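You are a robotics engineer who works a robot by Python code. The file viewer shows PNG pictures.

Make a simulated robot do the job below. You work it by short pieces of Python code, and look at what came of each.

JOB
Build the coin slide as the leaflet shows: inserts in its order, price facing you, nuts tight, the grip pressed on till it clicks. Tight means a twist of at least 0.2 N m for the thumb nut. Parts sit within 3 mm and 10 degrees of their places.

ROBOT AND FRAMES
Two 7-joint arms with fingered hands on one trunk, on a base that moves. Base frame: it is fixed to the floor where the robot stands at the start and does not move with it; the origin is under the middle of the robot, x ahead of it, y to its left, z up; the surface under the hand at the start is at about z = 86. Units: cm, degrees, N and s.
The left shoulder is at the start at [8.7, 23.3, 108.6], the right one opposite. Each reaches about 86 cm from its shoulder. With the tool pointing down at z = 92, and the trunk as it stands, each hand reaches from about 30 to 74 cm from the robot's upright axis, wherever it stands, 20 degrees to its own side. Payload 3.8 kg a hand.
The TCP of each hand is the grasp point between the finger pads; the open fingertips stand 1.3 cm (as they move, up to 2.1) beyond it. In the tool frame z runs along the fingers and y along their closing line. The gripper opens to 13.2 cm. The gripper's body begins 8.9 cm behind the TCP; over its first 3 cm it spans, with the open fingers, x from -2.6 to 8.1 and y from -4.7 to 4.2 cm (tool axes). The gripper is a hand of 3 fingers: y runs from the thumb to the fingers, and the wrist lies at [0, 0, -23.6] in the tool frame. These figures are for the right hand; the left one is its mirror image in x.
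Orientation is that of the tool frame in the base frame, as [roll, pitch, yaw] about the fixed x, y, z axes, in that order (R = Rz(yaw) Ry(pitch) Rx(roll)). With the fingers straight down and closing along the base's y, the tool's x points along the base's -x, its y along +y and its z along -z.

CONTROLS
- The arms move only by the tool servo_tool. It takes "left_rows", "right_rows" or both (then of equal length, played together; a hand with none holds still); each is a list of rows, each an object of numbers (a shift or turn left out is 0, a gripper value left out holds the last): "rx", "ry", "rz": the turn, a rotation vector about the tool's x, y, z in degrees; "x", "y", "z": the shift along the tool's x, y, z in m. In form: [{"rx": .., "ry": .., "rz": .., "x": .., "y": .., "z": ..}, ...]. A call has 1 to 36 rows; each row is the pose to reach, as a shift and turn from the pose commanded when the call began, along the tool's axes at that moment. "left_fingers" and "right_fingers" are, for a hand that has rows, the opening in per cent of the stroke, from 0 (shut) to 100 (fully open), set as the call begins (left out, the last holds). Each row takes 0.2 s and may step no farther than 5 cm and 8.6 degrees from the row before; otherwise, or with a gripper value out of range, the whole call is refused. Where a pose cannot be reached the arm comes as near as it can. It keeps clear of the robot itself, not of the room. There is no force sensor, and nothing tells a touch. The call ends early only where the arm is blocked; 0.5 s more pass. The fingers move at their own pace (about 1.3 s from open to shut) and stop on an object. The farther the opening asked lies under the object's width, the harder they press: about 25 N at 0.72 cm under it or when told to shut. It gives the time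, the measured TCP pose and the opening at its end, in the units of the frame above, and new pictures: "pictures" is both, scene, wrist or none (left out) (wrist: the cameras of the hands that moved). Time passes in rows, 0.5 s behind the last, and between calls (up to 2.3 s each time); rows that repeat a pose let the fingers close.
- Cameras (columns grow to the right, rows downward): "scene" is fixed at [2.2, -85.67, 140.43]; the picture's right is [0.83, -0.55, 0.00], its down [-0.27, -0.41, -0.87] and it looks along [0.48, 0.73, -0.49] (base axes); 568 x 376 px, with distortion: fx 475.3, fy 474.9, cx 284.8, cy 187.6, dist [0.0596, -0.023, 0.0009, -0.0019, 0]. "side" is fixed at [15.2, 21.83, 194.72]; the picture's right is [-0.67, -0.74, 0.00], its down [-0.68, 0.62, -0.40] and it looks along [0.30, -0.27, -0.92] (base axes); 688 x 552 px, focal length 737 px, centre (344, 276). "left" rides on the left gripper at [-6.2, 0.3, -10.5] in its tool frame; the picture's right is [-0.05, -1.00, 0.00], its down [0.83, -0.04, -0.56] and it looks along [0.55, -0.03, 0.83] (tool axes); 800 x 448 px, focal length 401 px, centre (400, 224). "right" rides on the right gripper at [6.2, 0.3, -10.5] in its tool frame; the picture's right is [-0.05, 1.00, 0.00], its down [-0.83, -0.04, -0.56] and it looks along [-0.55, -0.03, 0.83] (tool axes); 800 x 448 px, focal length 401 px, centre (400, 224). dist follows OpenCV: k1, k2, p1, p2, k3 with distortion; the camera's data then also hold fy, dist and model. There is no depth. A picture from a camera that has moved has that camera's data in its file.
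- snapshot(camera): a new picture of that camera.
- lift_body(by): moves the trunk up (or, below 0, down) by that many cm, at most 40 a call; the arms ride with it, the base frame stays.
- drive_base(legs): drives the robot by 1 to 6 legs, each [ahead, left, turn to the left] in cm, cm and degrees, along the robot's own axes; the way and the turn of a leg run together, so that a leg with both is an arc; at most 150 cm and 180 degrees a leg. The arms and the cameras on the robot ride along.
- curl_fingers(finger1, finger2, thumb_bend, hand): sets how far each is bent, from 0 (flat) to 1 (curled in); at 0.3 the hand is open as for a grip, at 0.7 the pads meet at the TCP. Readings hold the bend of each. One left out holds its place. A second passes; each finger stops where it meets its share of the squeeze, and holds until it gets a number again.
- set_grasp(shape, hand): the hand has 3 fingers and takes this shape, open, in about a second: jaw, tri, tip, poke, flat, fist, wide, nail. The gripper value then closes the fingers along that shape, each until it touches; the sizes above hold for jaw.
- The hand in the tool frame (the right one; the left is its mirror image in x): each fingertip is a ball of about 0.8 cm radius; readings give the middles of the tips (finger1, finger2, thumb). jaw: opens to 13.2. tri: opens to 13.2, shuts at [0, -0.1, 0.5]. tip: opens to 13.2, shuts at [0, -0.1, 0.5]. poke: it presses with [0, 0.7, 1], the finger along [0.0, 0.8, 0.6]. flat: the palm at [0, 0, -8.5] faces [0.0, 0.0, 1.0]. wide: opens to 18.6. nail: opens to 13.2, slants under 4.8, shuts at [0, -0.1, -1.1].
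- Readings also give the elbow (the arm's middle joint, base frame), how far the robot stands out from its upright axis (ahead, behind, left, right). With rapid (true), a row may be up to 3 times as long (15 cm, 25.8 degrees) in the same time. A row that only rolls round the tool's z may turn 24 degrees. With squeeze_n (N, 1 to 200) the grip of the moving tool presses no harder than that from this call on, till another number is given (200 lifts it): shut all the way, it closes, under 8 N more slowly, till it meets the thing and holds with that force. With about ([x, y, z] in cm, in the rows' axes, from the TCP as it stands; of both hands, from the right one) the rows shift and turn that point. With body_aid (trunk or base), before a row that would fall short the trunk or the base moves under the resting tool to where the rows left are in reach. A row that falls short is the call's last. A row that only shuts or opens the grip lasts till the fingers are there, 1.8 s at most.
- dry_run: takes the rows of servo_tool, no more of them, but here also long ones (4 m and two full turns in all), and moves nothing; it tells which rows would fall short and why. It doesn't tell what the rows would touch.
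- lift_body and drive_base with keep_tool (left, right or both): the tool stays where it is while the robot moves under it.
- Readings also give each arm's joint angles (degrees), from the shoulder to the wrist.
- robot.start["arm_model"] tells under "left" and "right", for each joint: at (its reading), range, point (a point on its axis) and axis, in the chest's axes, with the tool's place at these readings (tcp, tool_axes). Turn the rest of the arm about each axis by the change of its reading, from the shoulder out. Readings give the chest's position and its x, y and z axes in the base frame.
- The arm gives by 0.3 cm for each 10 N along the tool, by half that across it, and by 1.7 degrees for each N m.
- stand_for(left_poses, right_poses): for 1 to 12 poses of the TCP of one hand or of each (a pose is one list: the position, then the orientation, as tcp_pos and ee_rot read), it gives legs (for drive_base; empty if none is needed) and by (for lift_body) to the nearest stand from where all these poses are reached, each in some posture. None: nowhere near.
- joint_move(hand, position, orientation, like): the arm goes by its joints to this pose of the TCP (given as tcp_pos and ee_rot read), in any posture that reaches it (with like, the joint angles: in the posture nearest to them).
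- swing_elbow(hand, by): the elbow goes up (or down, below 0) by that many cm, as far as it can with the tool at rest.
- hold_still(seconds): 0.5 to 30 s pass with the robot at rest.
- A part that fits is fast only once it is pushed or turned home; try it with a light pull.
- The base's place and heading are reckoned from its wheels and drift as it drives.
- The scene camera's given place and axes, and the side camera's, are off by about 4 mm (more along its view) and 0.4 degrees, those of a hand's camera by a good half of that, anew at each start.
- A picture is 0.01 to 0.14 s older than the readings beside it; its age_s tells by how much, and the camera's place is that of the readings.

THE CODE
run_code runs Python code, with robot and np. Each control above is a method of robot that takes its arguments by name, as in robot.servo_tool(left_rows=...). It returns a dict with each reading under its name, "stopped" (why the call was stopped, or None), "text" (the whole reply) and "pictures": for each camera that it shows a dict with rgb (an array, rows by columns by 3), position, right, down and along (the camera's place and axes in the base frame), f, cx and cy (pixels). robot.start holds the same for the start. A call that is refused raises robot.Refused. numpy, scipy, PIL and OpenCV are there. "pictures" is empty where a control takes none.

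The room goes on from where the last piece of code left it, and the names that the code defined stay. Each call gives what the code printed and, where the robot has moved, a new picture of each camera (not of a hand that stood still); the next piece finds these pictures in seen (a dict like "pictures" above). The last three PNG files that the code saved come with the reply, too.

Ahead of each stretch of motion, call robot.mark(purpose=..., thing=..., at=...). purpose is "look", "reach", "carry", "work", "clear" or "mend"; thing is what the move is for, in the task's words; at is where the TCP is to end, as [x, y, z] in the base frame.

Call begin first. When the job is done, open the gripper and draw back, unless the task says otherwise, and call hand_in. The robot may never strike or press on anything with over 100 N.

Request:
begin()

```text
The code runs in /workdir/runs/start0.
time: 0.0
left_tcp_pos: [50.71, -0.5, 98.79]
left_ee_rot: [-180.0, 0.0, -179.9]
left_finger_gap: 13.21
left_shape: jaw
left_bend: [0.3, 0.3, 0.3]
left_fingertips: [[-1.2, 7.37, 0.49], [1.16, 7.39, 0.54], [0.02, -7.53, 0.39]]
left_joint angles: [128.6, 39.9, -73.2, 83.6, -75.2, 97.8, -16.4]
left_elbow: [39.46, 26.9, 117.72]
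right_tcp_pos: [33.58, -28.31, 114.3]
right_ee_rot: [-180.0, 0.1, -180.0]
right_finger_gap: 13.2
right_shape: jaw
right_bend: [0.3, 0.3, 0.3]
right_fingertips: [[1.21, 7.4, 0.49], [-1.18, 7.41, 0.5], [0.04, -7.55, 0.43]]
right_joint angles: [37.7, 139.1, 21.3, 107.8, -34.7, 98.9, 128.4]
right_elbow: [9.5, -45.26, 130.77]
trunk travel left (down, up): [-37.5, 10.7]
robot x, y, heading: [-0.03, 0.12, 0.1]
stands out: [59.4, 28.0, 33.0, 53.1]
chest position: [4.06, -0.03, 107.4]
chest axes: [[0.8929, 0.0, -0.4503], [0.0, 1.0, 0.0], [0.4503, 0.0, 0.8929]]
at 0 s; pictures: scene, right, left, side
```

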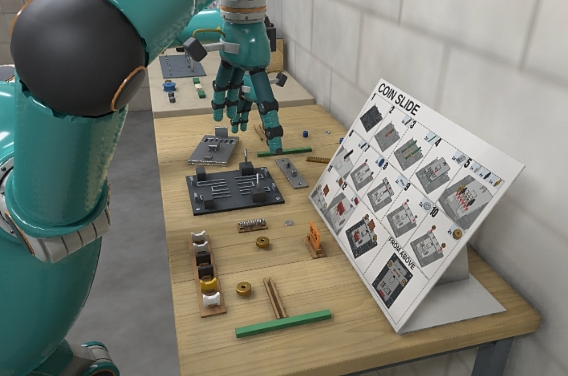

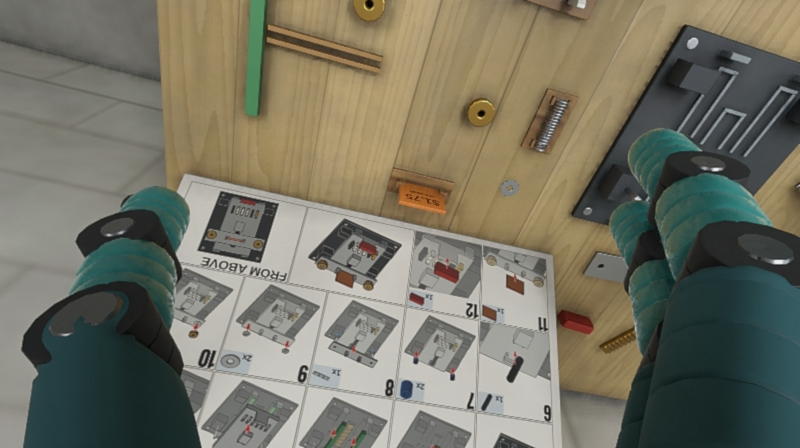

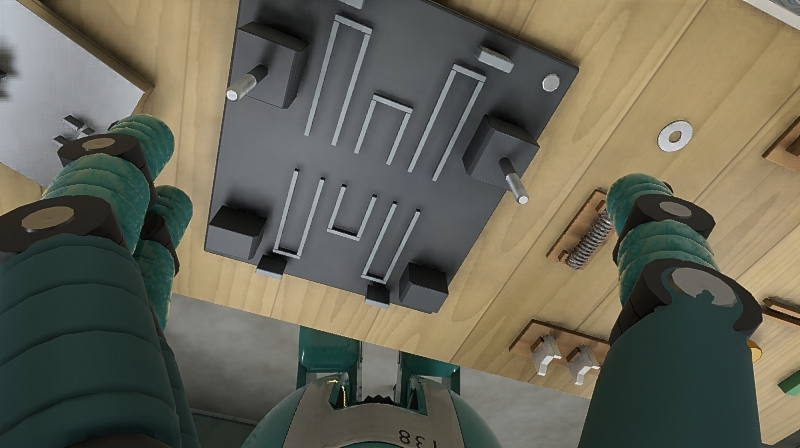

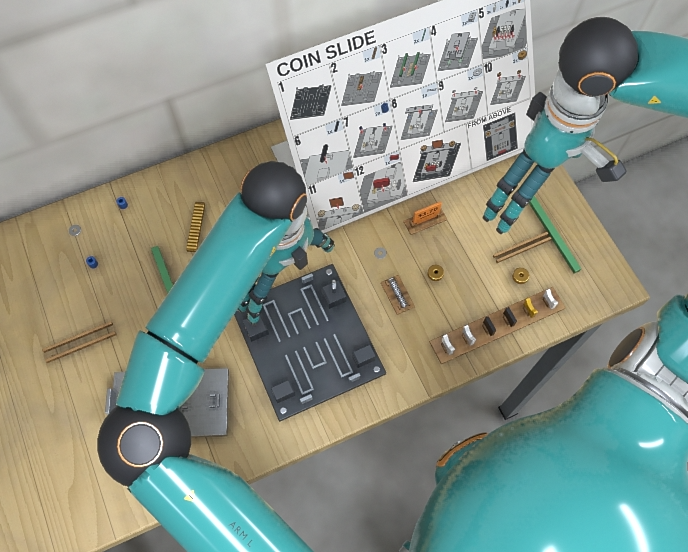

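```python
import numpy as np, cv2, os, json
from PIL import Image
print(os.getcwd())
S=robot.start
print(S.keys())
for k,p in S['pictures'].items():
    print(k,{kk:(vv if kk!='rgb' else vv.shape) for kk,vv in p.items()})
    Image.fromarray(p['rgb']).save(f'start_{k}.png')
print(S['arm_model'])
def crop(img,x0,y0,x1,y1,s,name,rot=0):
    c=img[y0:y1,x0:x1]
    c=cv2.resize(c,None,fx=s,fy=s,interpolation=cv2.INTER_CUBIC)
    if rot: c=np.rot90(c,rot)
    Image.fromarray(np.ascontiguousarray(c)).save(name)
P=S['pictures']
crop(P['right']['rgb'],160,160,580,448,3,'a.png',2)
crop(P['side']['rgb'],260,0,550,240,4,'b.png')
crop(P['scene']['rgb'],300,70,540,340,4,'c.png')
```

```text
/workdir/runs/start0
dict_keys(['stopped', 'text', 'time', 'left_tcp_pos', 'left_ee_rot', 'left_finger_gap', 'left_shape', 'left_bend', 'left_fingertips', 'left_joint angles', 'left_elbow', 'right_tcp_pos', 'right_ee_rot', 'right_finger_gap', 'right_shape', 'right_bend', 'right_fingertips', 'right_joint angles', 'right_elbow', 'trunk travel left (down, up)', 'robot x, y, heading', 'stands out', 'chest position', 'chest axes', 'pictures', 'arm_model'])
scene {'position': array([  2.2 , -85.67, 140.43]), 'right': array([ 0.8321, -0.5547,  0.    ]), 'down': array([-0.2702, -0.4053, -0.8734]), 'along': array([ 0.4844,  0.7267, -0.4871]), 'f': 475.3, 'cx': 284.8, 'cy': 187.6, 'fy': 474.9, 'dist': array([ 0.0596, -0.023 ,  0.0009, -0.0019,  0.    ]), 'model': 'radial', 'age_s': 0.045, 'rgb': (376, 568, 3)}
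right {'position': array([ 27.29, -28.07, 124.67]), 'right': array([ 5.040e-02,  9.987e-01, -3.000e-04]), 'down': array([ 0.8305, -0.0417,  0.5555]), 'along': array([ 0.5548, -0.0283, -0.8315]), 'f': 400.6, 'cx': 400.0, 'cy': 224.0, 'age_s': 0.038, 'rgb': (448, 800, 3)}
left {'position': array([ 57.06,  -0.31, 109.13]), 'right': array([ 0.0524, -0.9987,  0.    ]), 'down': array([-0.8303, -0.0434,  0.5556]), 'along': array([-0.5549, -0.0292, -0.8314]), 'f': 400.6, 'cx': 400.0, 'cy': 224.0, 'age_s': 0.018, 'rgb': (448, 800, 3)}
side {'position': array([ 15.2 ,  21.83, 194.72]), 'right': array([-0.6725, -0.7401,  0.    ]), 'down': array([-0.6787,  0.6167, -0.3989]), 'along': array([ 0.2952, -0.2682, -0.917 ]), 'f': 736.9, 'cx': 344.0, 'cy': 276.0, 'age_s': 0.02, 'rgb': (552, 688, 3)}
{'left': {'at': [128.56, 39.87, -73.23, 83.56, -75.16, 97.79, -16.35], 'range': [[-66.0, 170.0], [-23.0, 147.0], [-147.0, 147.0], [2.0, 144.0], [-164.0, 164.0], [-115.0, 115.0], [-172.0, 172.0]], 'point': [[2.0, 17.39, 0.0], [3.6, 23.31, 3.16], [10.57, 25.23, 9.58], [27.18, 26.81, 25.07], [31.06, 18.67, 29.32], [34.89, -0.56, 34.33], [37.37, -0.56, 29.42]], 'axis': [[0.0, -0.9553, -0.2955], [-0.6233, -0.2311, 0.7471], [-0.7215, -0.1984, -0.6634], [0.6838, -0.0536, -0.7277], [-0.189, 0.9503, -0.2476], [0.8564, 0.2829, 0.432], [-0.4505, 0.0004, 0.8928]], 'slides': [False, False, False, False, False, False, False], 'tcp': [45.54, -0.57, 13.23], 'tool_axes': [[-0.8928, -0.0014, -0.4505], [-0.0011, 1.0, -0.001], [0.4505, -0.0004, -0.8928]]}, 'right': {'at': [37.68, 139.1, 21.26, 107.79, -34.67, 98.9, 128.37], 'range': [[-66.0, 170.0], [-23.0, 147.0], [-147.0, 147.0], [2.0, 144.0], [-164.0, 164.0], [-115.0, 115.0], [-172.0, 172.0]], 'point': [[2.0, -17.39, 0.0], [3.25, -24.17, 0.41], [0.12, -30.81, 6.7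], [-5.55, -45.07, 23.51], [-0.04, -40.79, 30.63], [12.55, -28.38, 40.49], [15.02, -28.38, 35.58]], 'axis': [[0.0, -0.9553, 0.2955], [-0.7914, -0.1807, -0.584], [-0.3231, -0.6873, 0.6505], [-0.7706, 0.5902, 0.2408], [0.6218, 0.6132, 0.4871], [-0.5542, 0.7841, -0.2795], [0.4505, 0.0001, -0.8928]], 'slides': [False, False, False, False, False, False, False], 'tcp': [23.19, -28.37, 19.39], 'tool_axes': [[-0.8928, 0.0001, -0.4505], [0.0, 1.0, 0.0001], [0.4505, 0.0001, -0.8928]]}}
at 0 s; pictures: a.png, b.png, c.png
```

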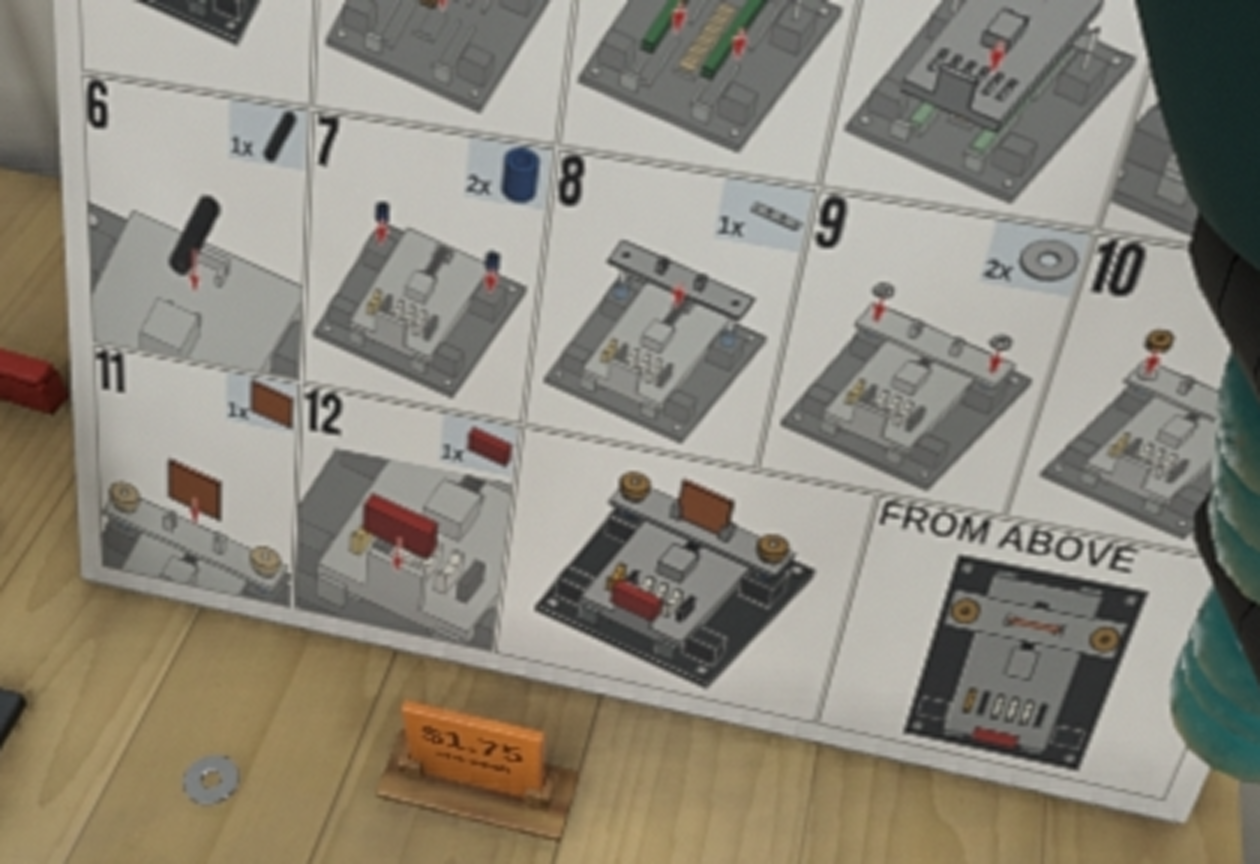

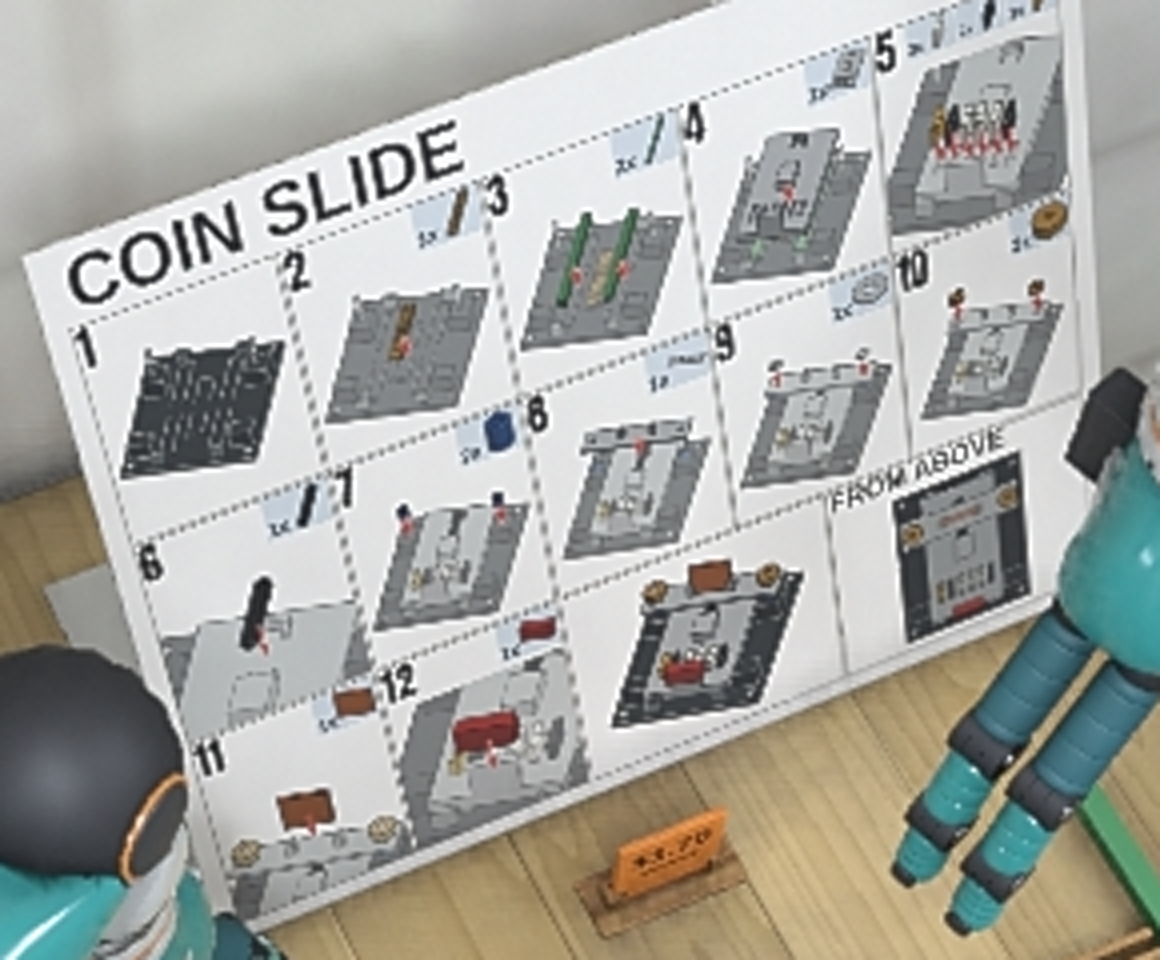

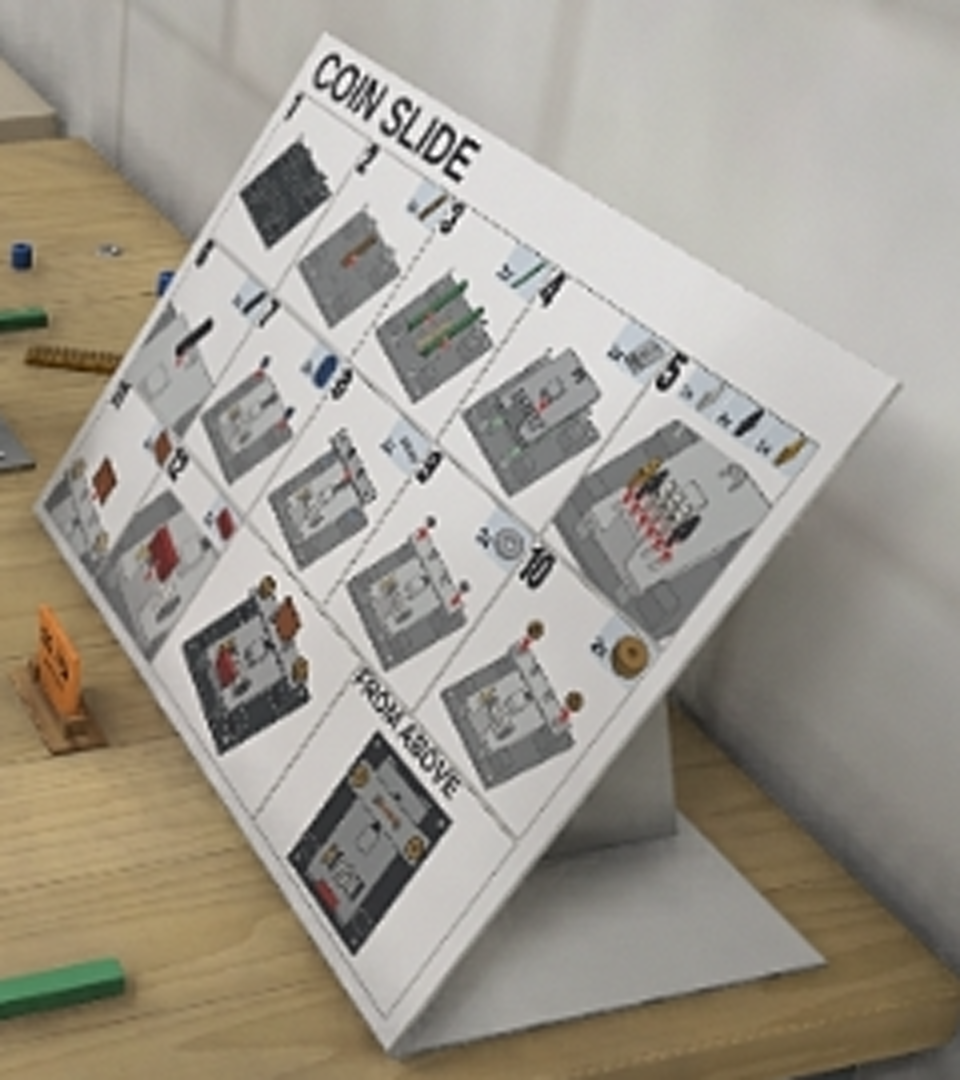

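```python
from scipy.spatial.transform import Rotation as Rot
import pickle
def cam_R(p): return np.array([p['right'],p['down'],p['along']],float)
def proj(p,X):
    X=np.atleast_2d(np.array(X,float)); c=(X-np.array(p['position']))@cam_R(p).T
    x=c[:,0]/c[:,2]; y=c[:,1]/c[:,2]
    if 'dist' in p and p.get('dist') is not None:
        k1,k2,p1,p2,k3=p['dist']; r2=x*x+y*y; f=1+k1*r2+k2*r2*r2+k3*r2**3
        x,y=x*f+2*p1*x*y+p2*(r2+2*x*x), y*f+p1*(r2+2*y*y)+2*p2*x*y
    return np.stack([p['f']*x+p['cx'],p.get('fy',p['f'])*y+p['cy']],1)
def ray(p,u,v):
    x=(u-p['cx'])/p['f']; y=(v-p['cy'])/p.get('fy',p['f'])
    if 'dist' in p and p.get('dist') is not None:
        K=np.array([[p['f'],0,p['cx']],[0,p.get('fy',p['f']),p['cy']],[0,0,1]])
        x,y=cv2.undistortPoints(np.array([[[u,v]]],float),K,np.array(p['dist']))[0,0]
    d=cam_R(p).T@np.array([x,y,1.]); return np.array(p['position'],float),d/np.linalg.norm(d)
def onz(p,u,v,z):
    o,d=ray(p,u,v); return o+d*(z-o[2])/d[2]
def tri(obs):
    A=np.zeros((3,3));b=np.zeros(3)
    for p,u,v in obs:
        o,d=ray(p,u,v); M=np.eye(3)-np.outer(d,d); A+=M;b+=M@o
    X=np.linalg.solve(A,b)
    return X,[np.round(proj(p,X)[0]-[u,v],1) for p,u,v in obs]
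def ortho(p,z,x0,x1,y0,y1,s,name=None,grid=5):
    # picture: up = +x, left = +y ; s px per cm
    xs=x1-(np.arange(int((x1-x0)*s))+.5)/s; ys=y1-(np.arange(int((y1-y0)*s))+.5)/s
    YY,XX=np.meshgrid(ys,xs); X=np.stack([XX.ravel(),YY.ravel(),np.full(XX.size,z)],1)
    uv=proj(p,X).astype(np.float32)-0.5
    im=cv2.remap(p['rgb'],uv[:,0].reshape(XX.shape),uv[:,1].reshape(XX.shape),cv2.INTER_CUBIC)
    if grid:
        for x in np.arange(np.ceil(x0/grid)*grid,x1,grid):
            r=int((x1-x)*s); cv2.line(im,(0,r),(12,r),(255,0,0),1); cv2.putText(im,f'{x:g}',(14,r+4),0,0.4,(255,0,0),1)
            for y in np.arange(np.ceil(y0/grid)*grid,y1,grid):
                c=int((y1-y)*s); cv2.drawMarker(im,(c,r),(255,0,0),cv2.MARKER_CROSS,5,1)
        for y in np.arange(np.ceil(y0/grid)*grid,y1,grid):
            c=int((y1-y)*s); cv2.putText(im,f'{y:g}',(c-8,12),0,0.4,(255,0,0),1)
    if name: Image.fromarray(im).save(name)
    return im
def zoom(p,x0,y0,x1,y1,s,name,tick=10,pts=None,gam=1.0):
    img=p['rgb'] if isinstance(p,dict) else p
    c=cv2.resize(img[y0:y1,x0:x1],None,fx=s,fy=s,interpolation=cv2.INTER_CUBIC)
    if gam!=1: c=(255*(c/255.)**gam).astype(np.uint8)
    if tick:
        for u in range(int(np.ceil(x0/tick)*tick),x1,tick):
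            cc=int((u-x0)*s); cv2.line(c,(cc,0),(cc,6),(255,0,0),1); 
            if (u//tick)%2==0: cv2.putText(c,str(u),(cc-10,18),0,0.38,(255,0,0),1)
        for v in range(int(np.ceil(y0/tick)*tick),y1,tick):
            r=int((v-y0)*s); cv2.line(c,(0,r),(6,r),(255,0,0),1)
            if (v//tick)%2==0: cv2.putText(c,str(v),(8,r+4),0,0.38,(255,0,0),1)
    if pts is not None:
        for u,v in pts: cv2.drawMarker(c,(int((u-x0)*s),int((v-y0)*s)),(255,0,255),cv2.MARKER_CROSS,9,1)
    if name: Image.fromarray(c).save(name)
    return c
P0=S['pictures']
ortho(P0['side'],86,25,85,-50,50,14,'a.png')
ortho(P0['scene'],86,25,85,-50,50,14,'b.png')
zoom(P0['scene'],160,90,380,350,5,'c.png')
```

```text
at 0 s; pictures: a.png, b.png, c.png
```

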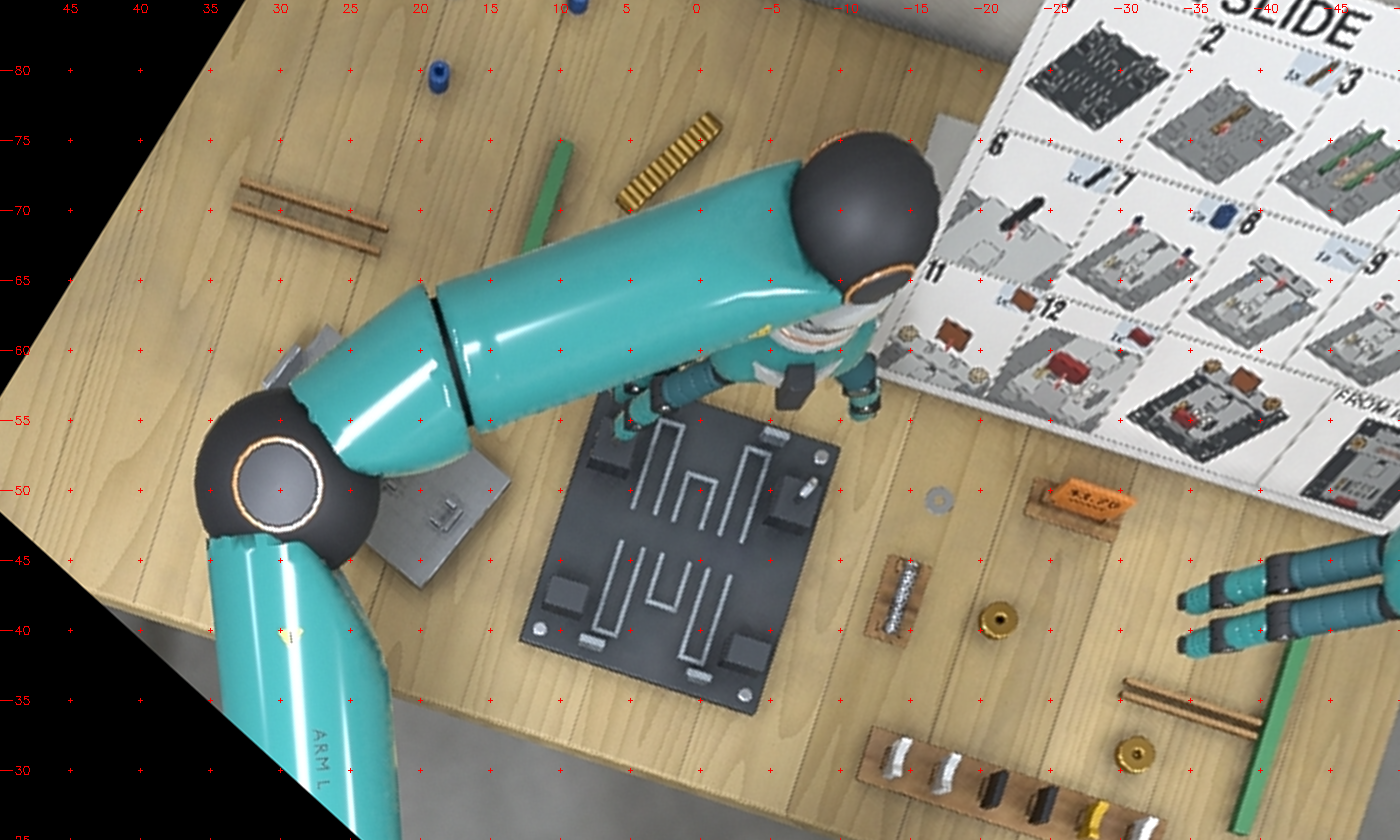

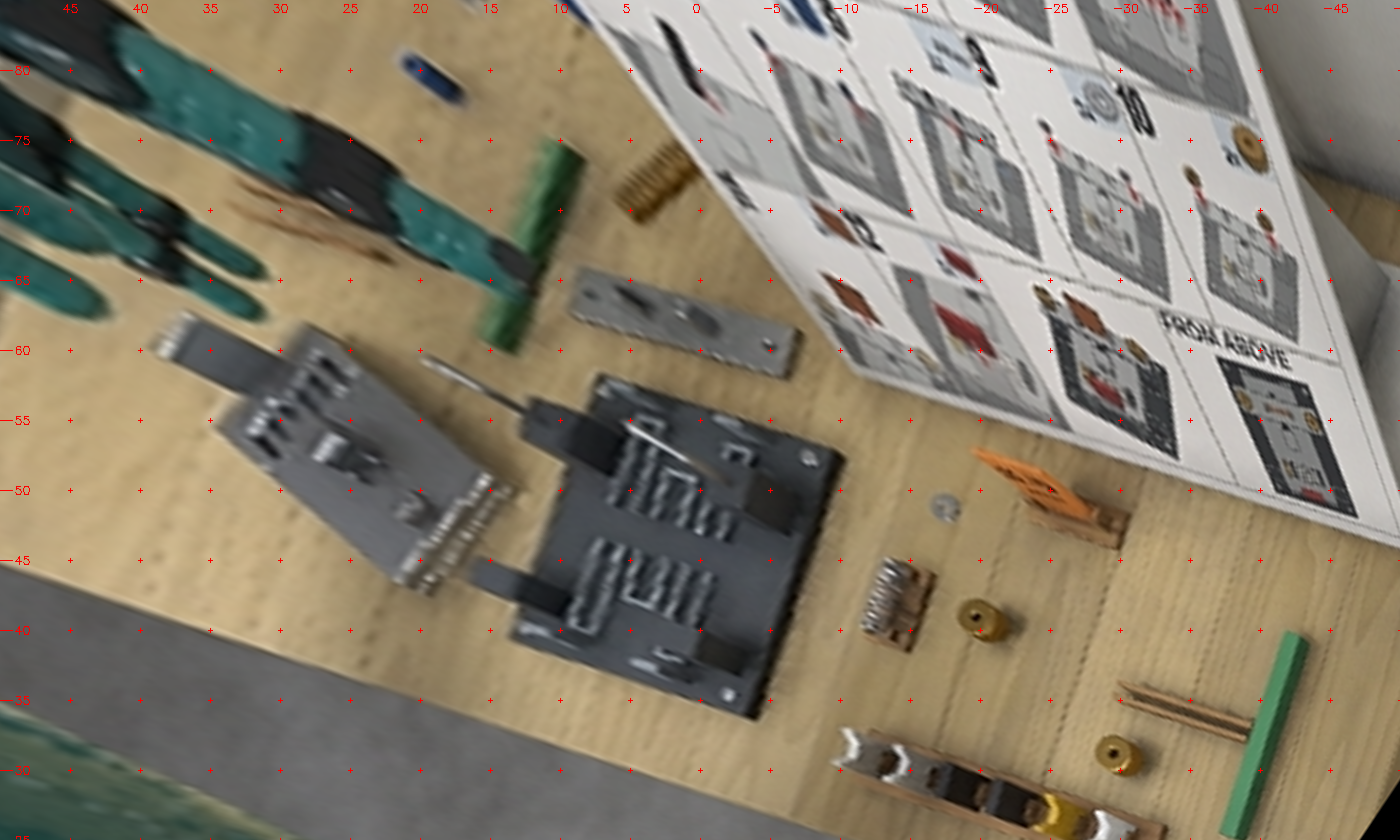

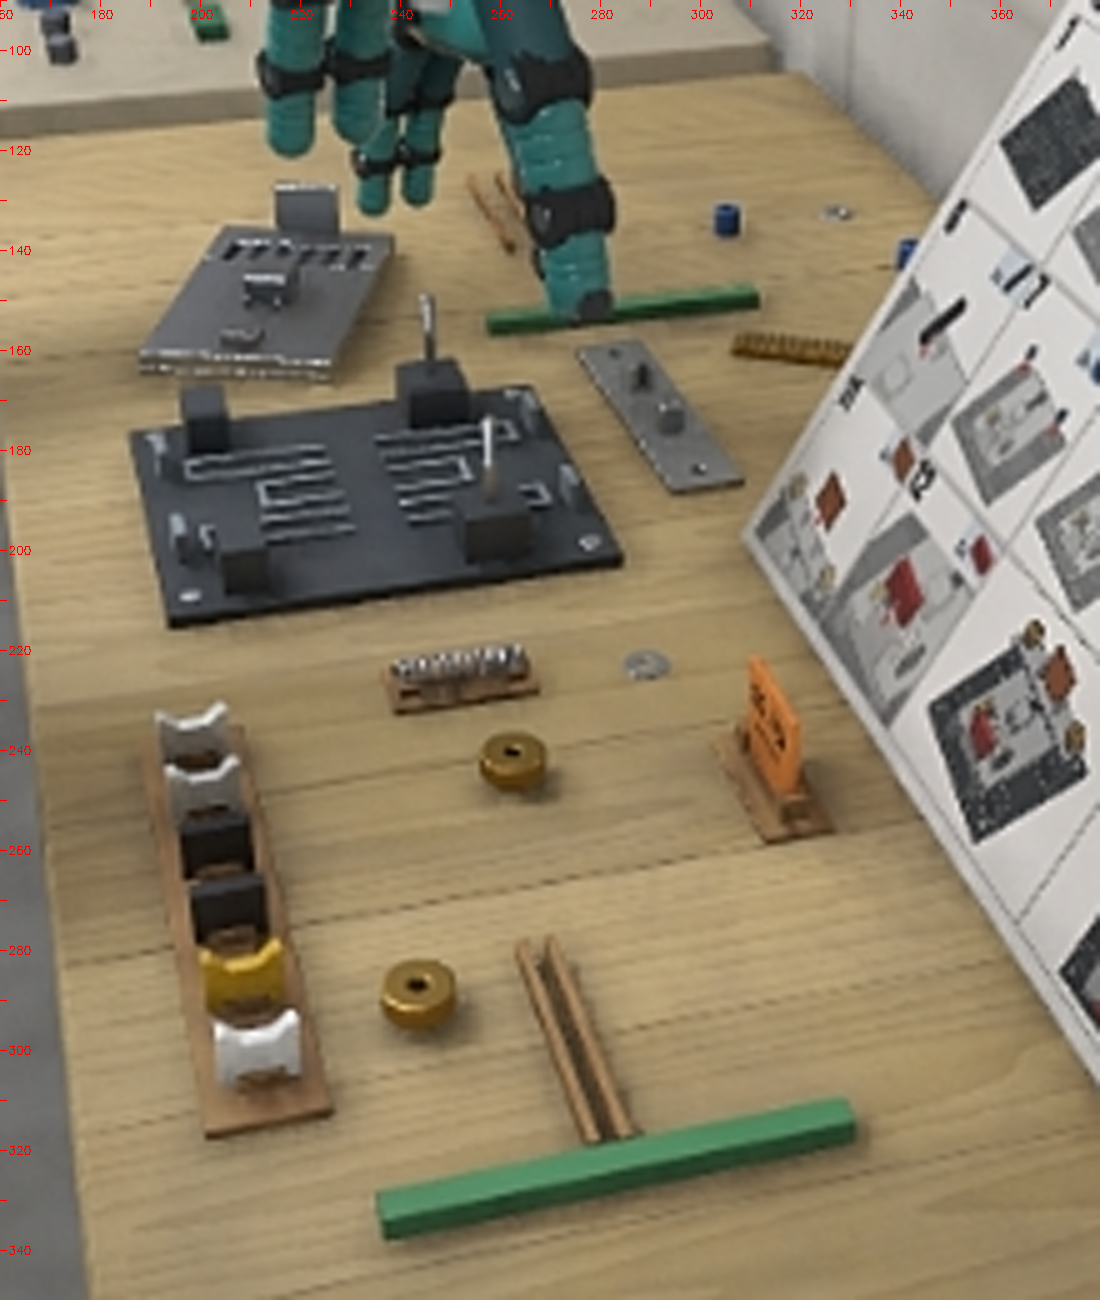

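```python
zoom(P0['left'],180,0,620,340,3,'a.png',tick=20,gam=0.7)
zoom(P0['side'],30,180,330,450,4,'b.png',gam=0.8)
zoom(P0['side'],350,180,620,380,5,'c.png',gam=0.8)
```

```text
at 0 s; pictures: a.png, b.png, c.png
```

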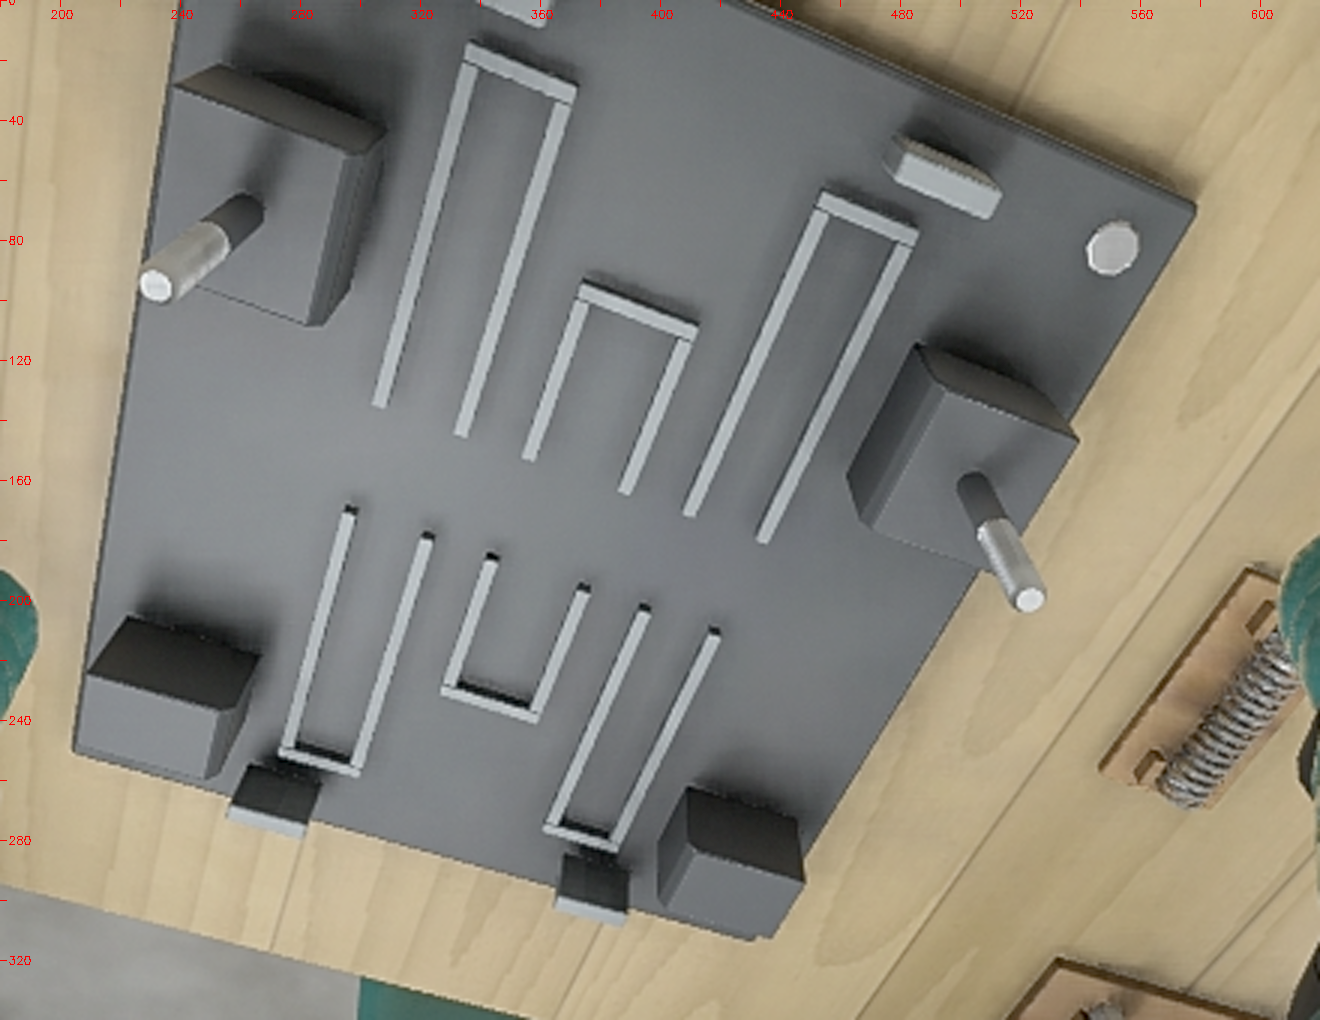

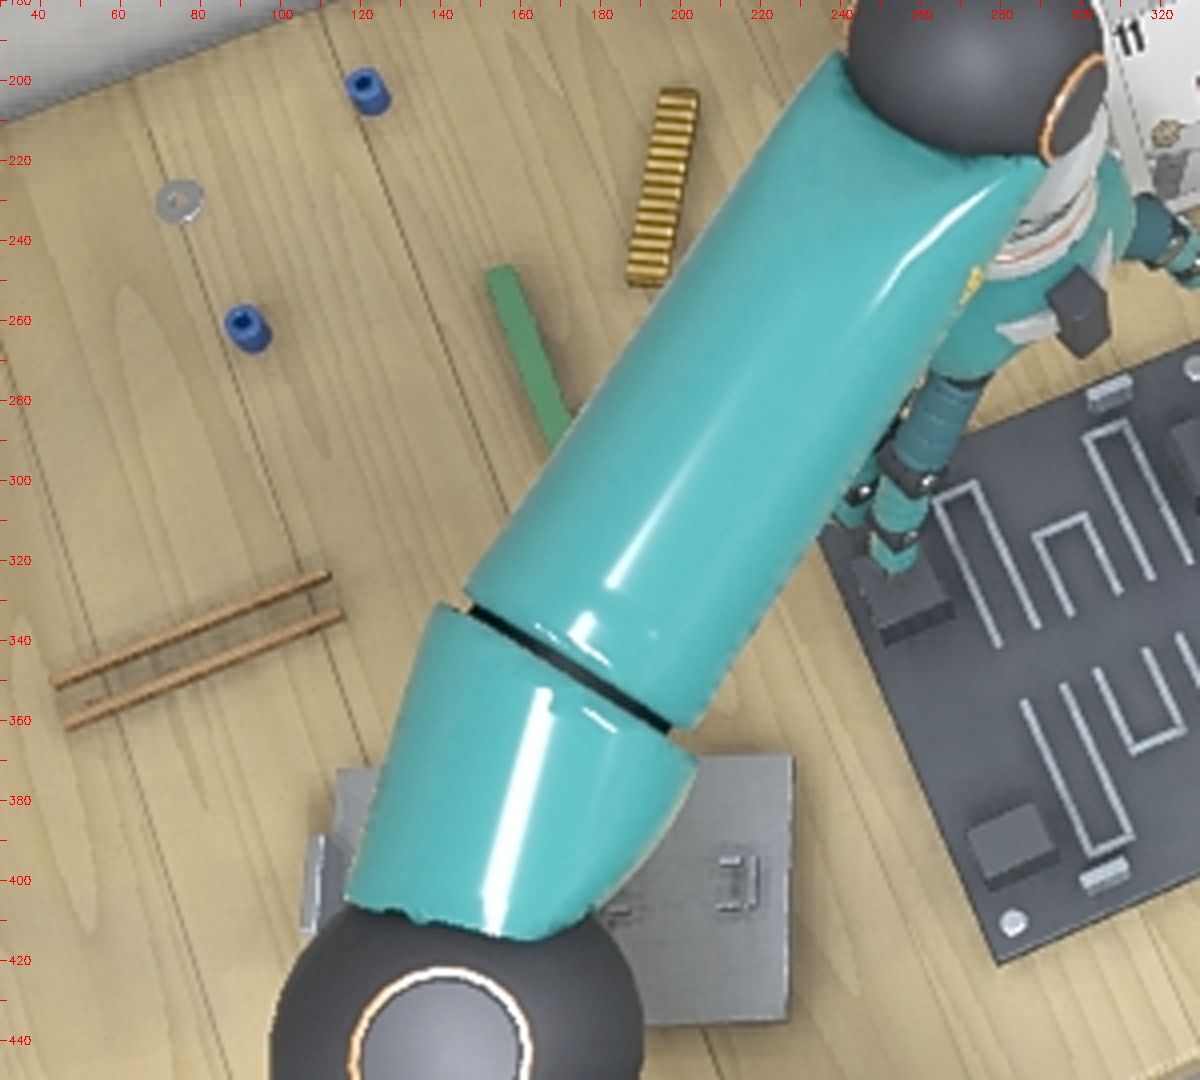

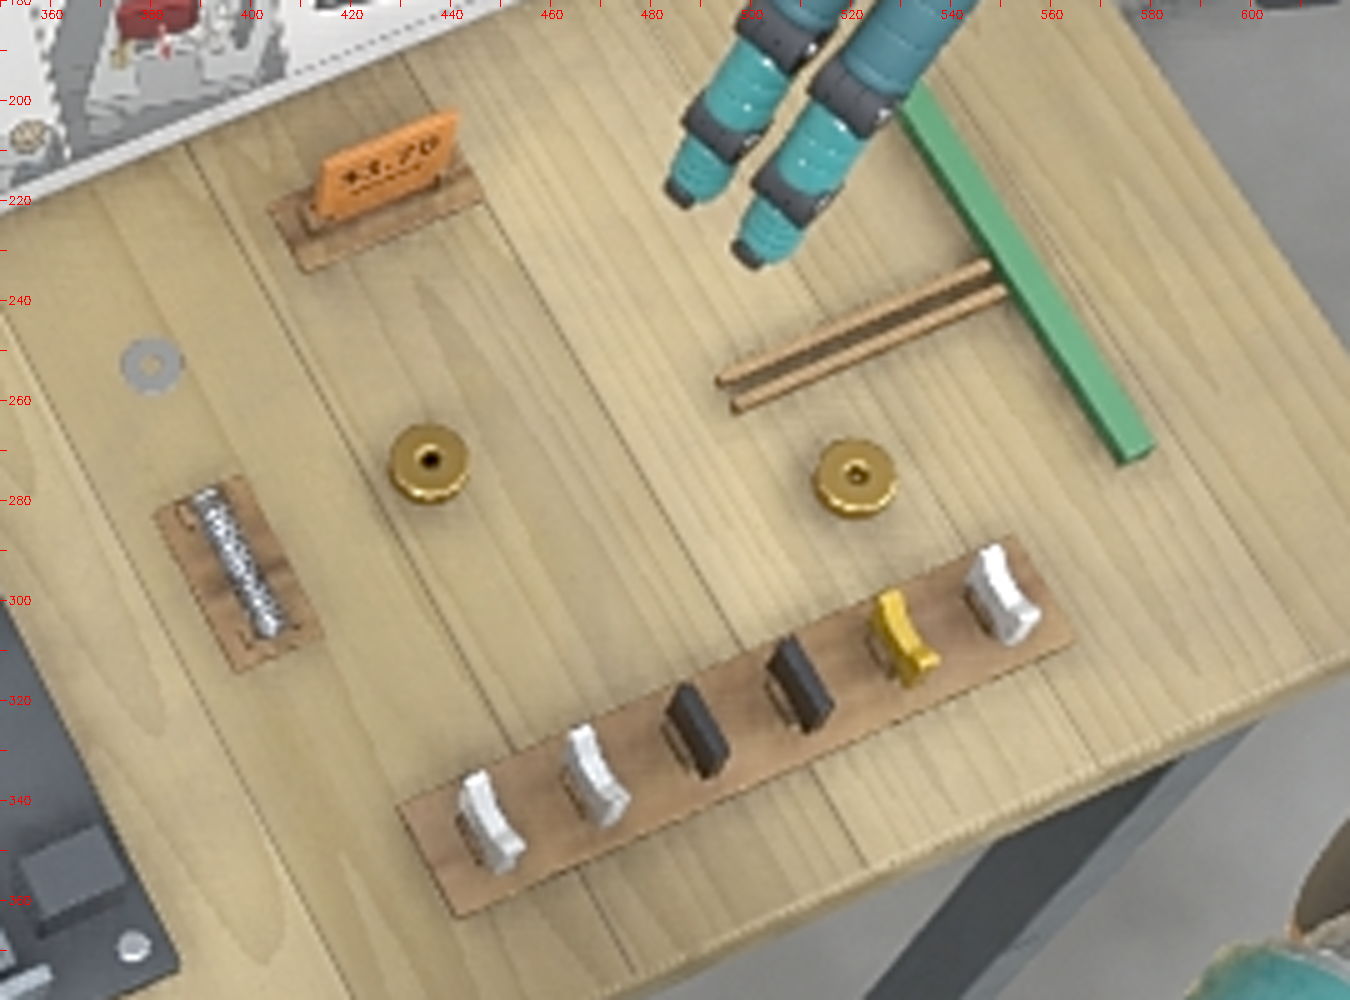

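```python
TL,e=tri([(P0['scene'],381.5,78),(P0['side'],266.2,63.5)]);print(TL,e)
BL=onz(P0['right'],553,254.5,86.2);BR=onz(P0['right'],184,174.5,86.2);print(BL,BR, onz(P0['scene'],309,197.5,86.2),onz(P0['scene'],398,334,86.2))
def rect(p,O,U,V,w,h,s,name,a0=0,b0=0):
    a=a0+(np.arange(int(w*s))+.5)/s; b=b0+(np.arange(int(h*s))+.5)/s
    A,B=np.meshgrid(a,b); X=O+A.reshape(-1,1)*U+B.reshape(-1,1)*V
    uv=proj(p,X).astype(np.float32)-.5
    im=cv2.remap(p['rgb'],uv[:,0].reshape(A.shape),uv[:,1].reshape(A.shape),cv2.INTER_CUBIC)
    if name: Image.fromarray(im).save(name)
    return im
LU=(BR-BL)/np.linalg.norm(BR-BL); LV=BL-TL; LV-=LU*(LV@LU); LH=np.linalg.norm(LV); LV/=LH; LW=np.linalg.norm(BR-BL); LO=BL-LV*LH
print(LW,LH,LU,LV)
rect(P0['right'],LO,LU,LV,LW,LH,36,'a.png');rect(P0['side'],LO,LU,LV,LW,LH,36,'b.png');rect(P0['scene'],LO,LU,LV,LW,LH,36,'c.png');
```

```text
[ 72.85037851 -15.91815587 112.25597701] [array([ 0.5, -0.4]), array([0.1, 0.9])]
[ 58.3498014  -11.01382776  86.2       ] [ 45.45700934 -52.07746397  86.2       ] [ 58.12932204 -11.61745966  86.2       ] [ 45.25093482 -51.75523449  86.2       ]
43.04005466386308 30.217885435542357 [-0.29955334 -0.95407956  0.        ] [-0.48319245  0.15170843 -0.86227003]
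at 0 s; pictures: a.png, b.png, c.png
```

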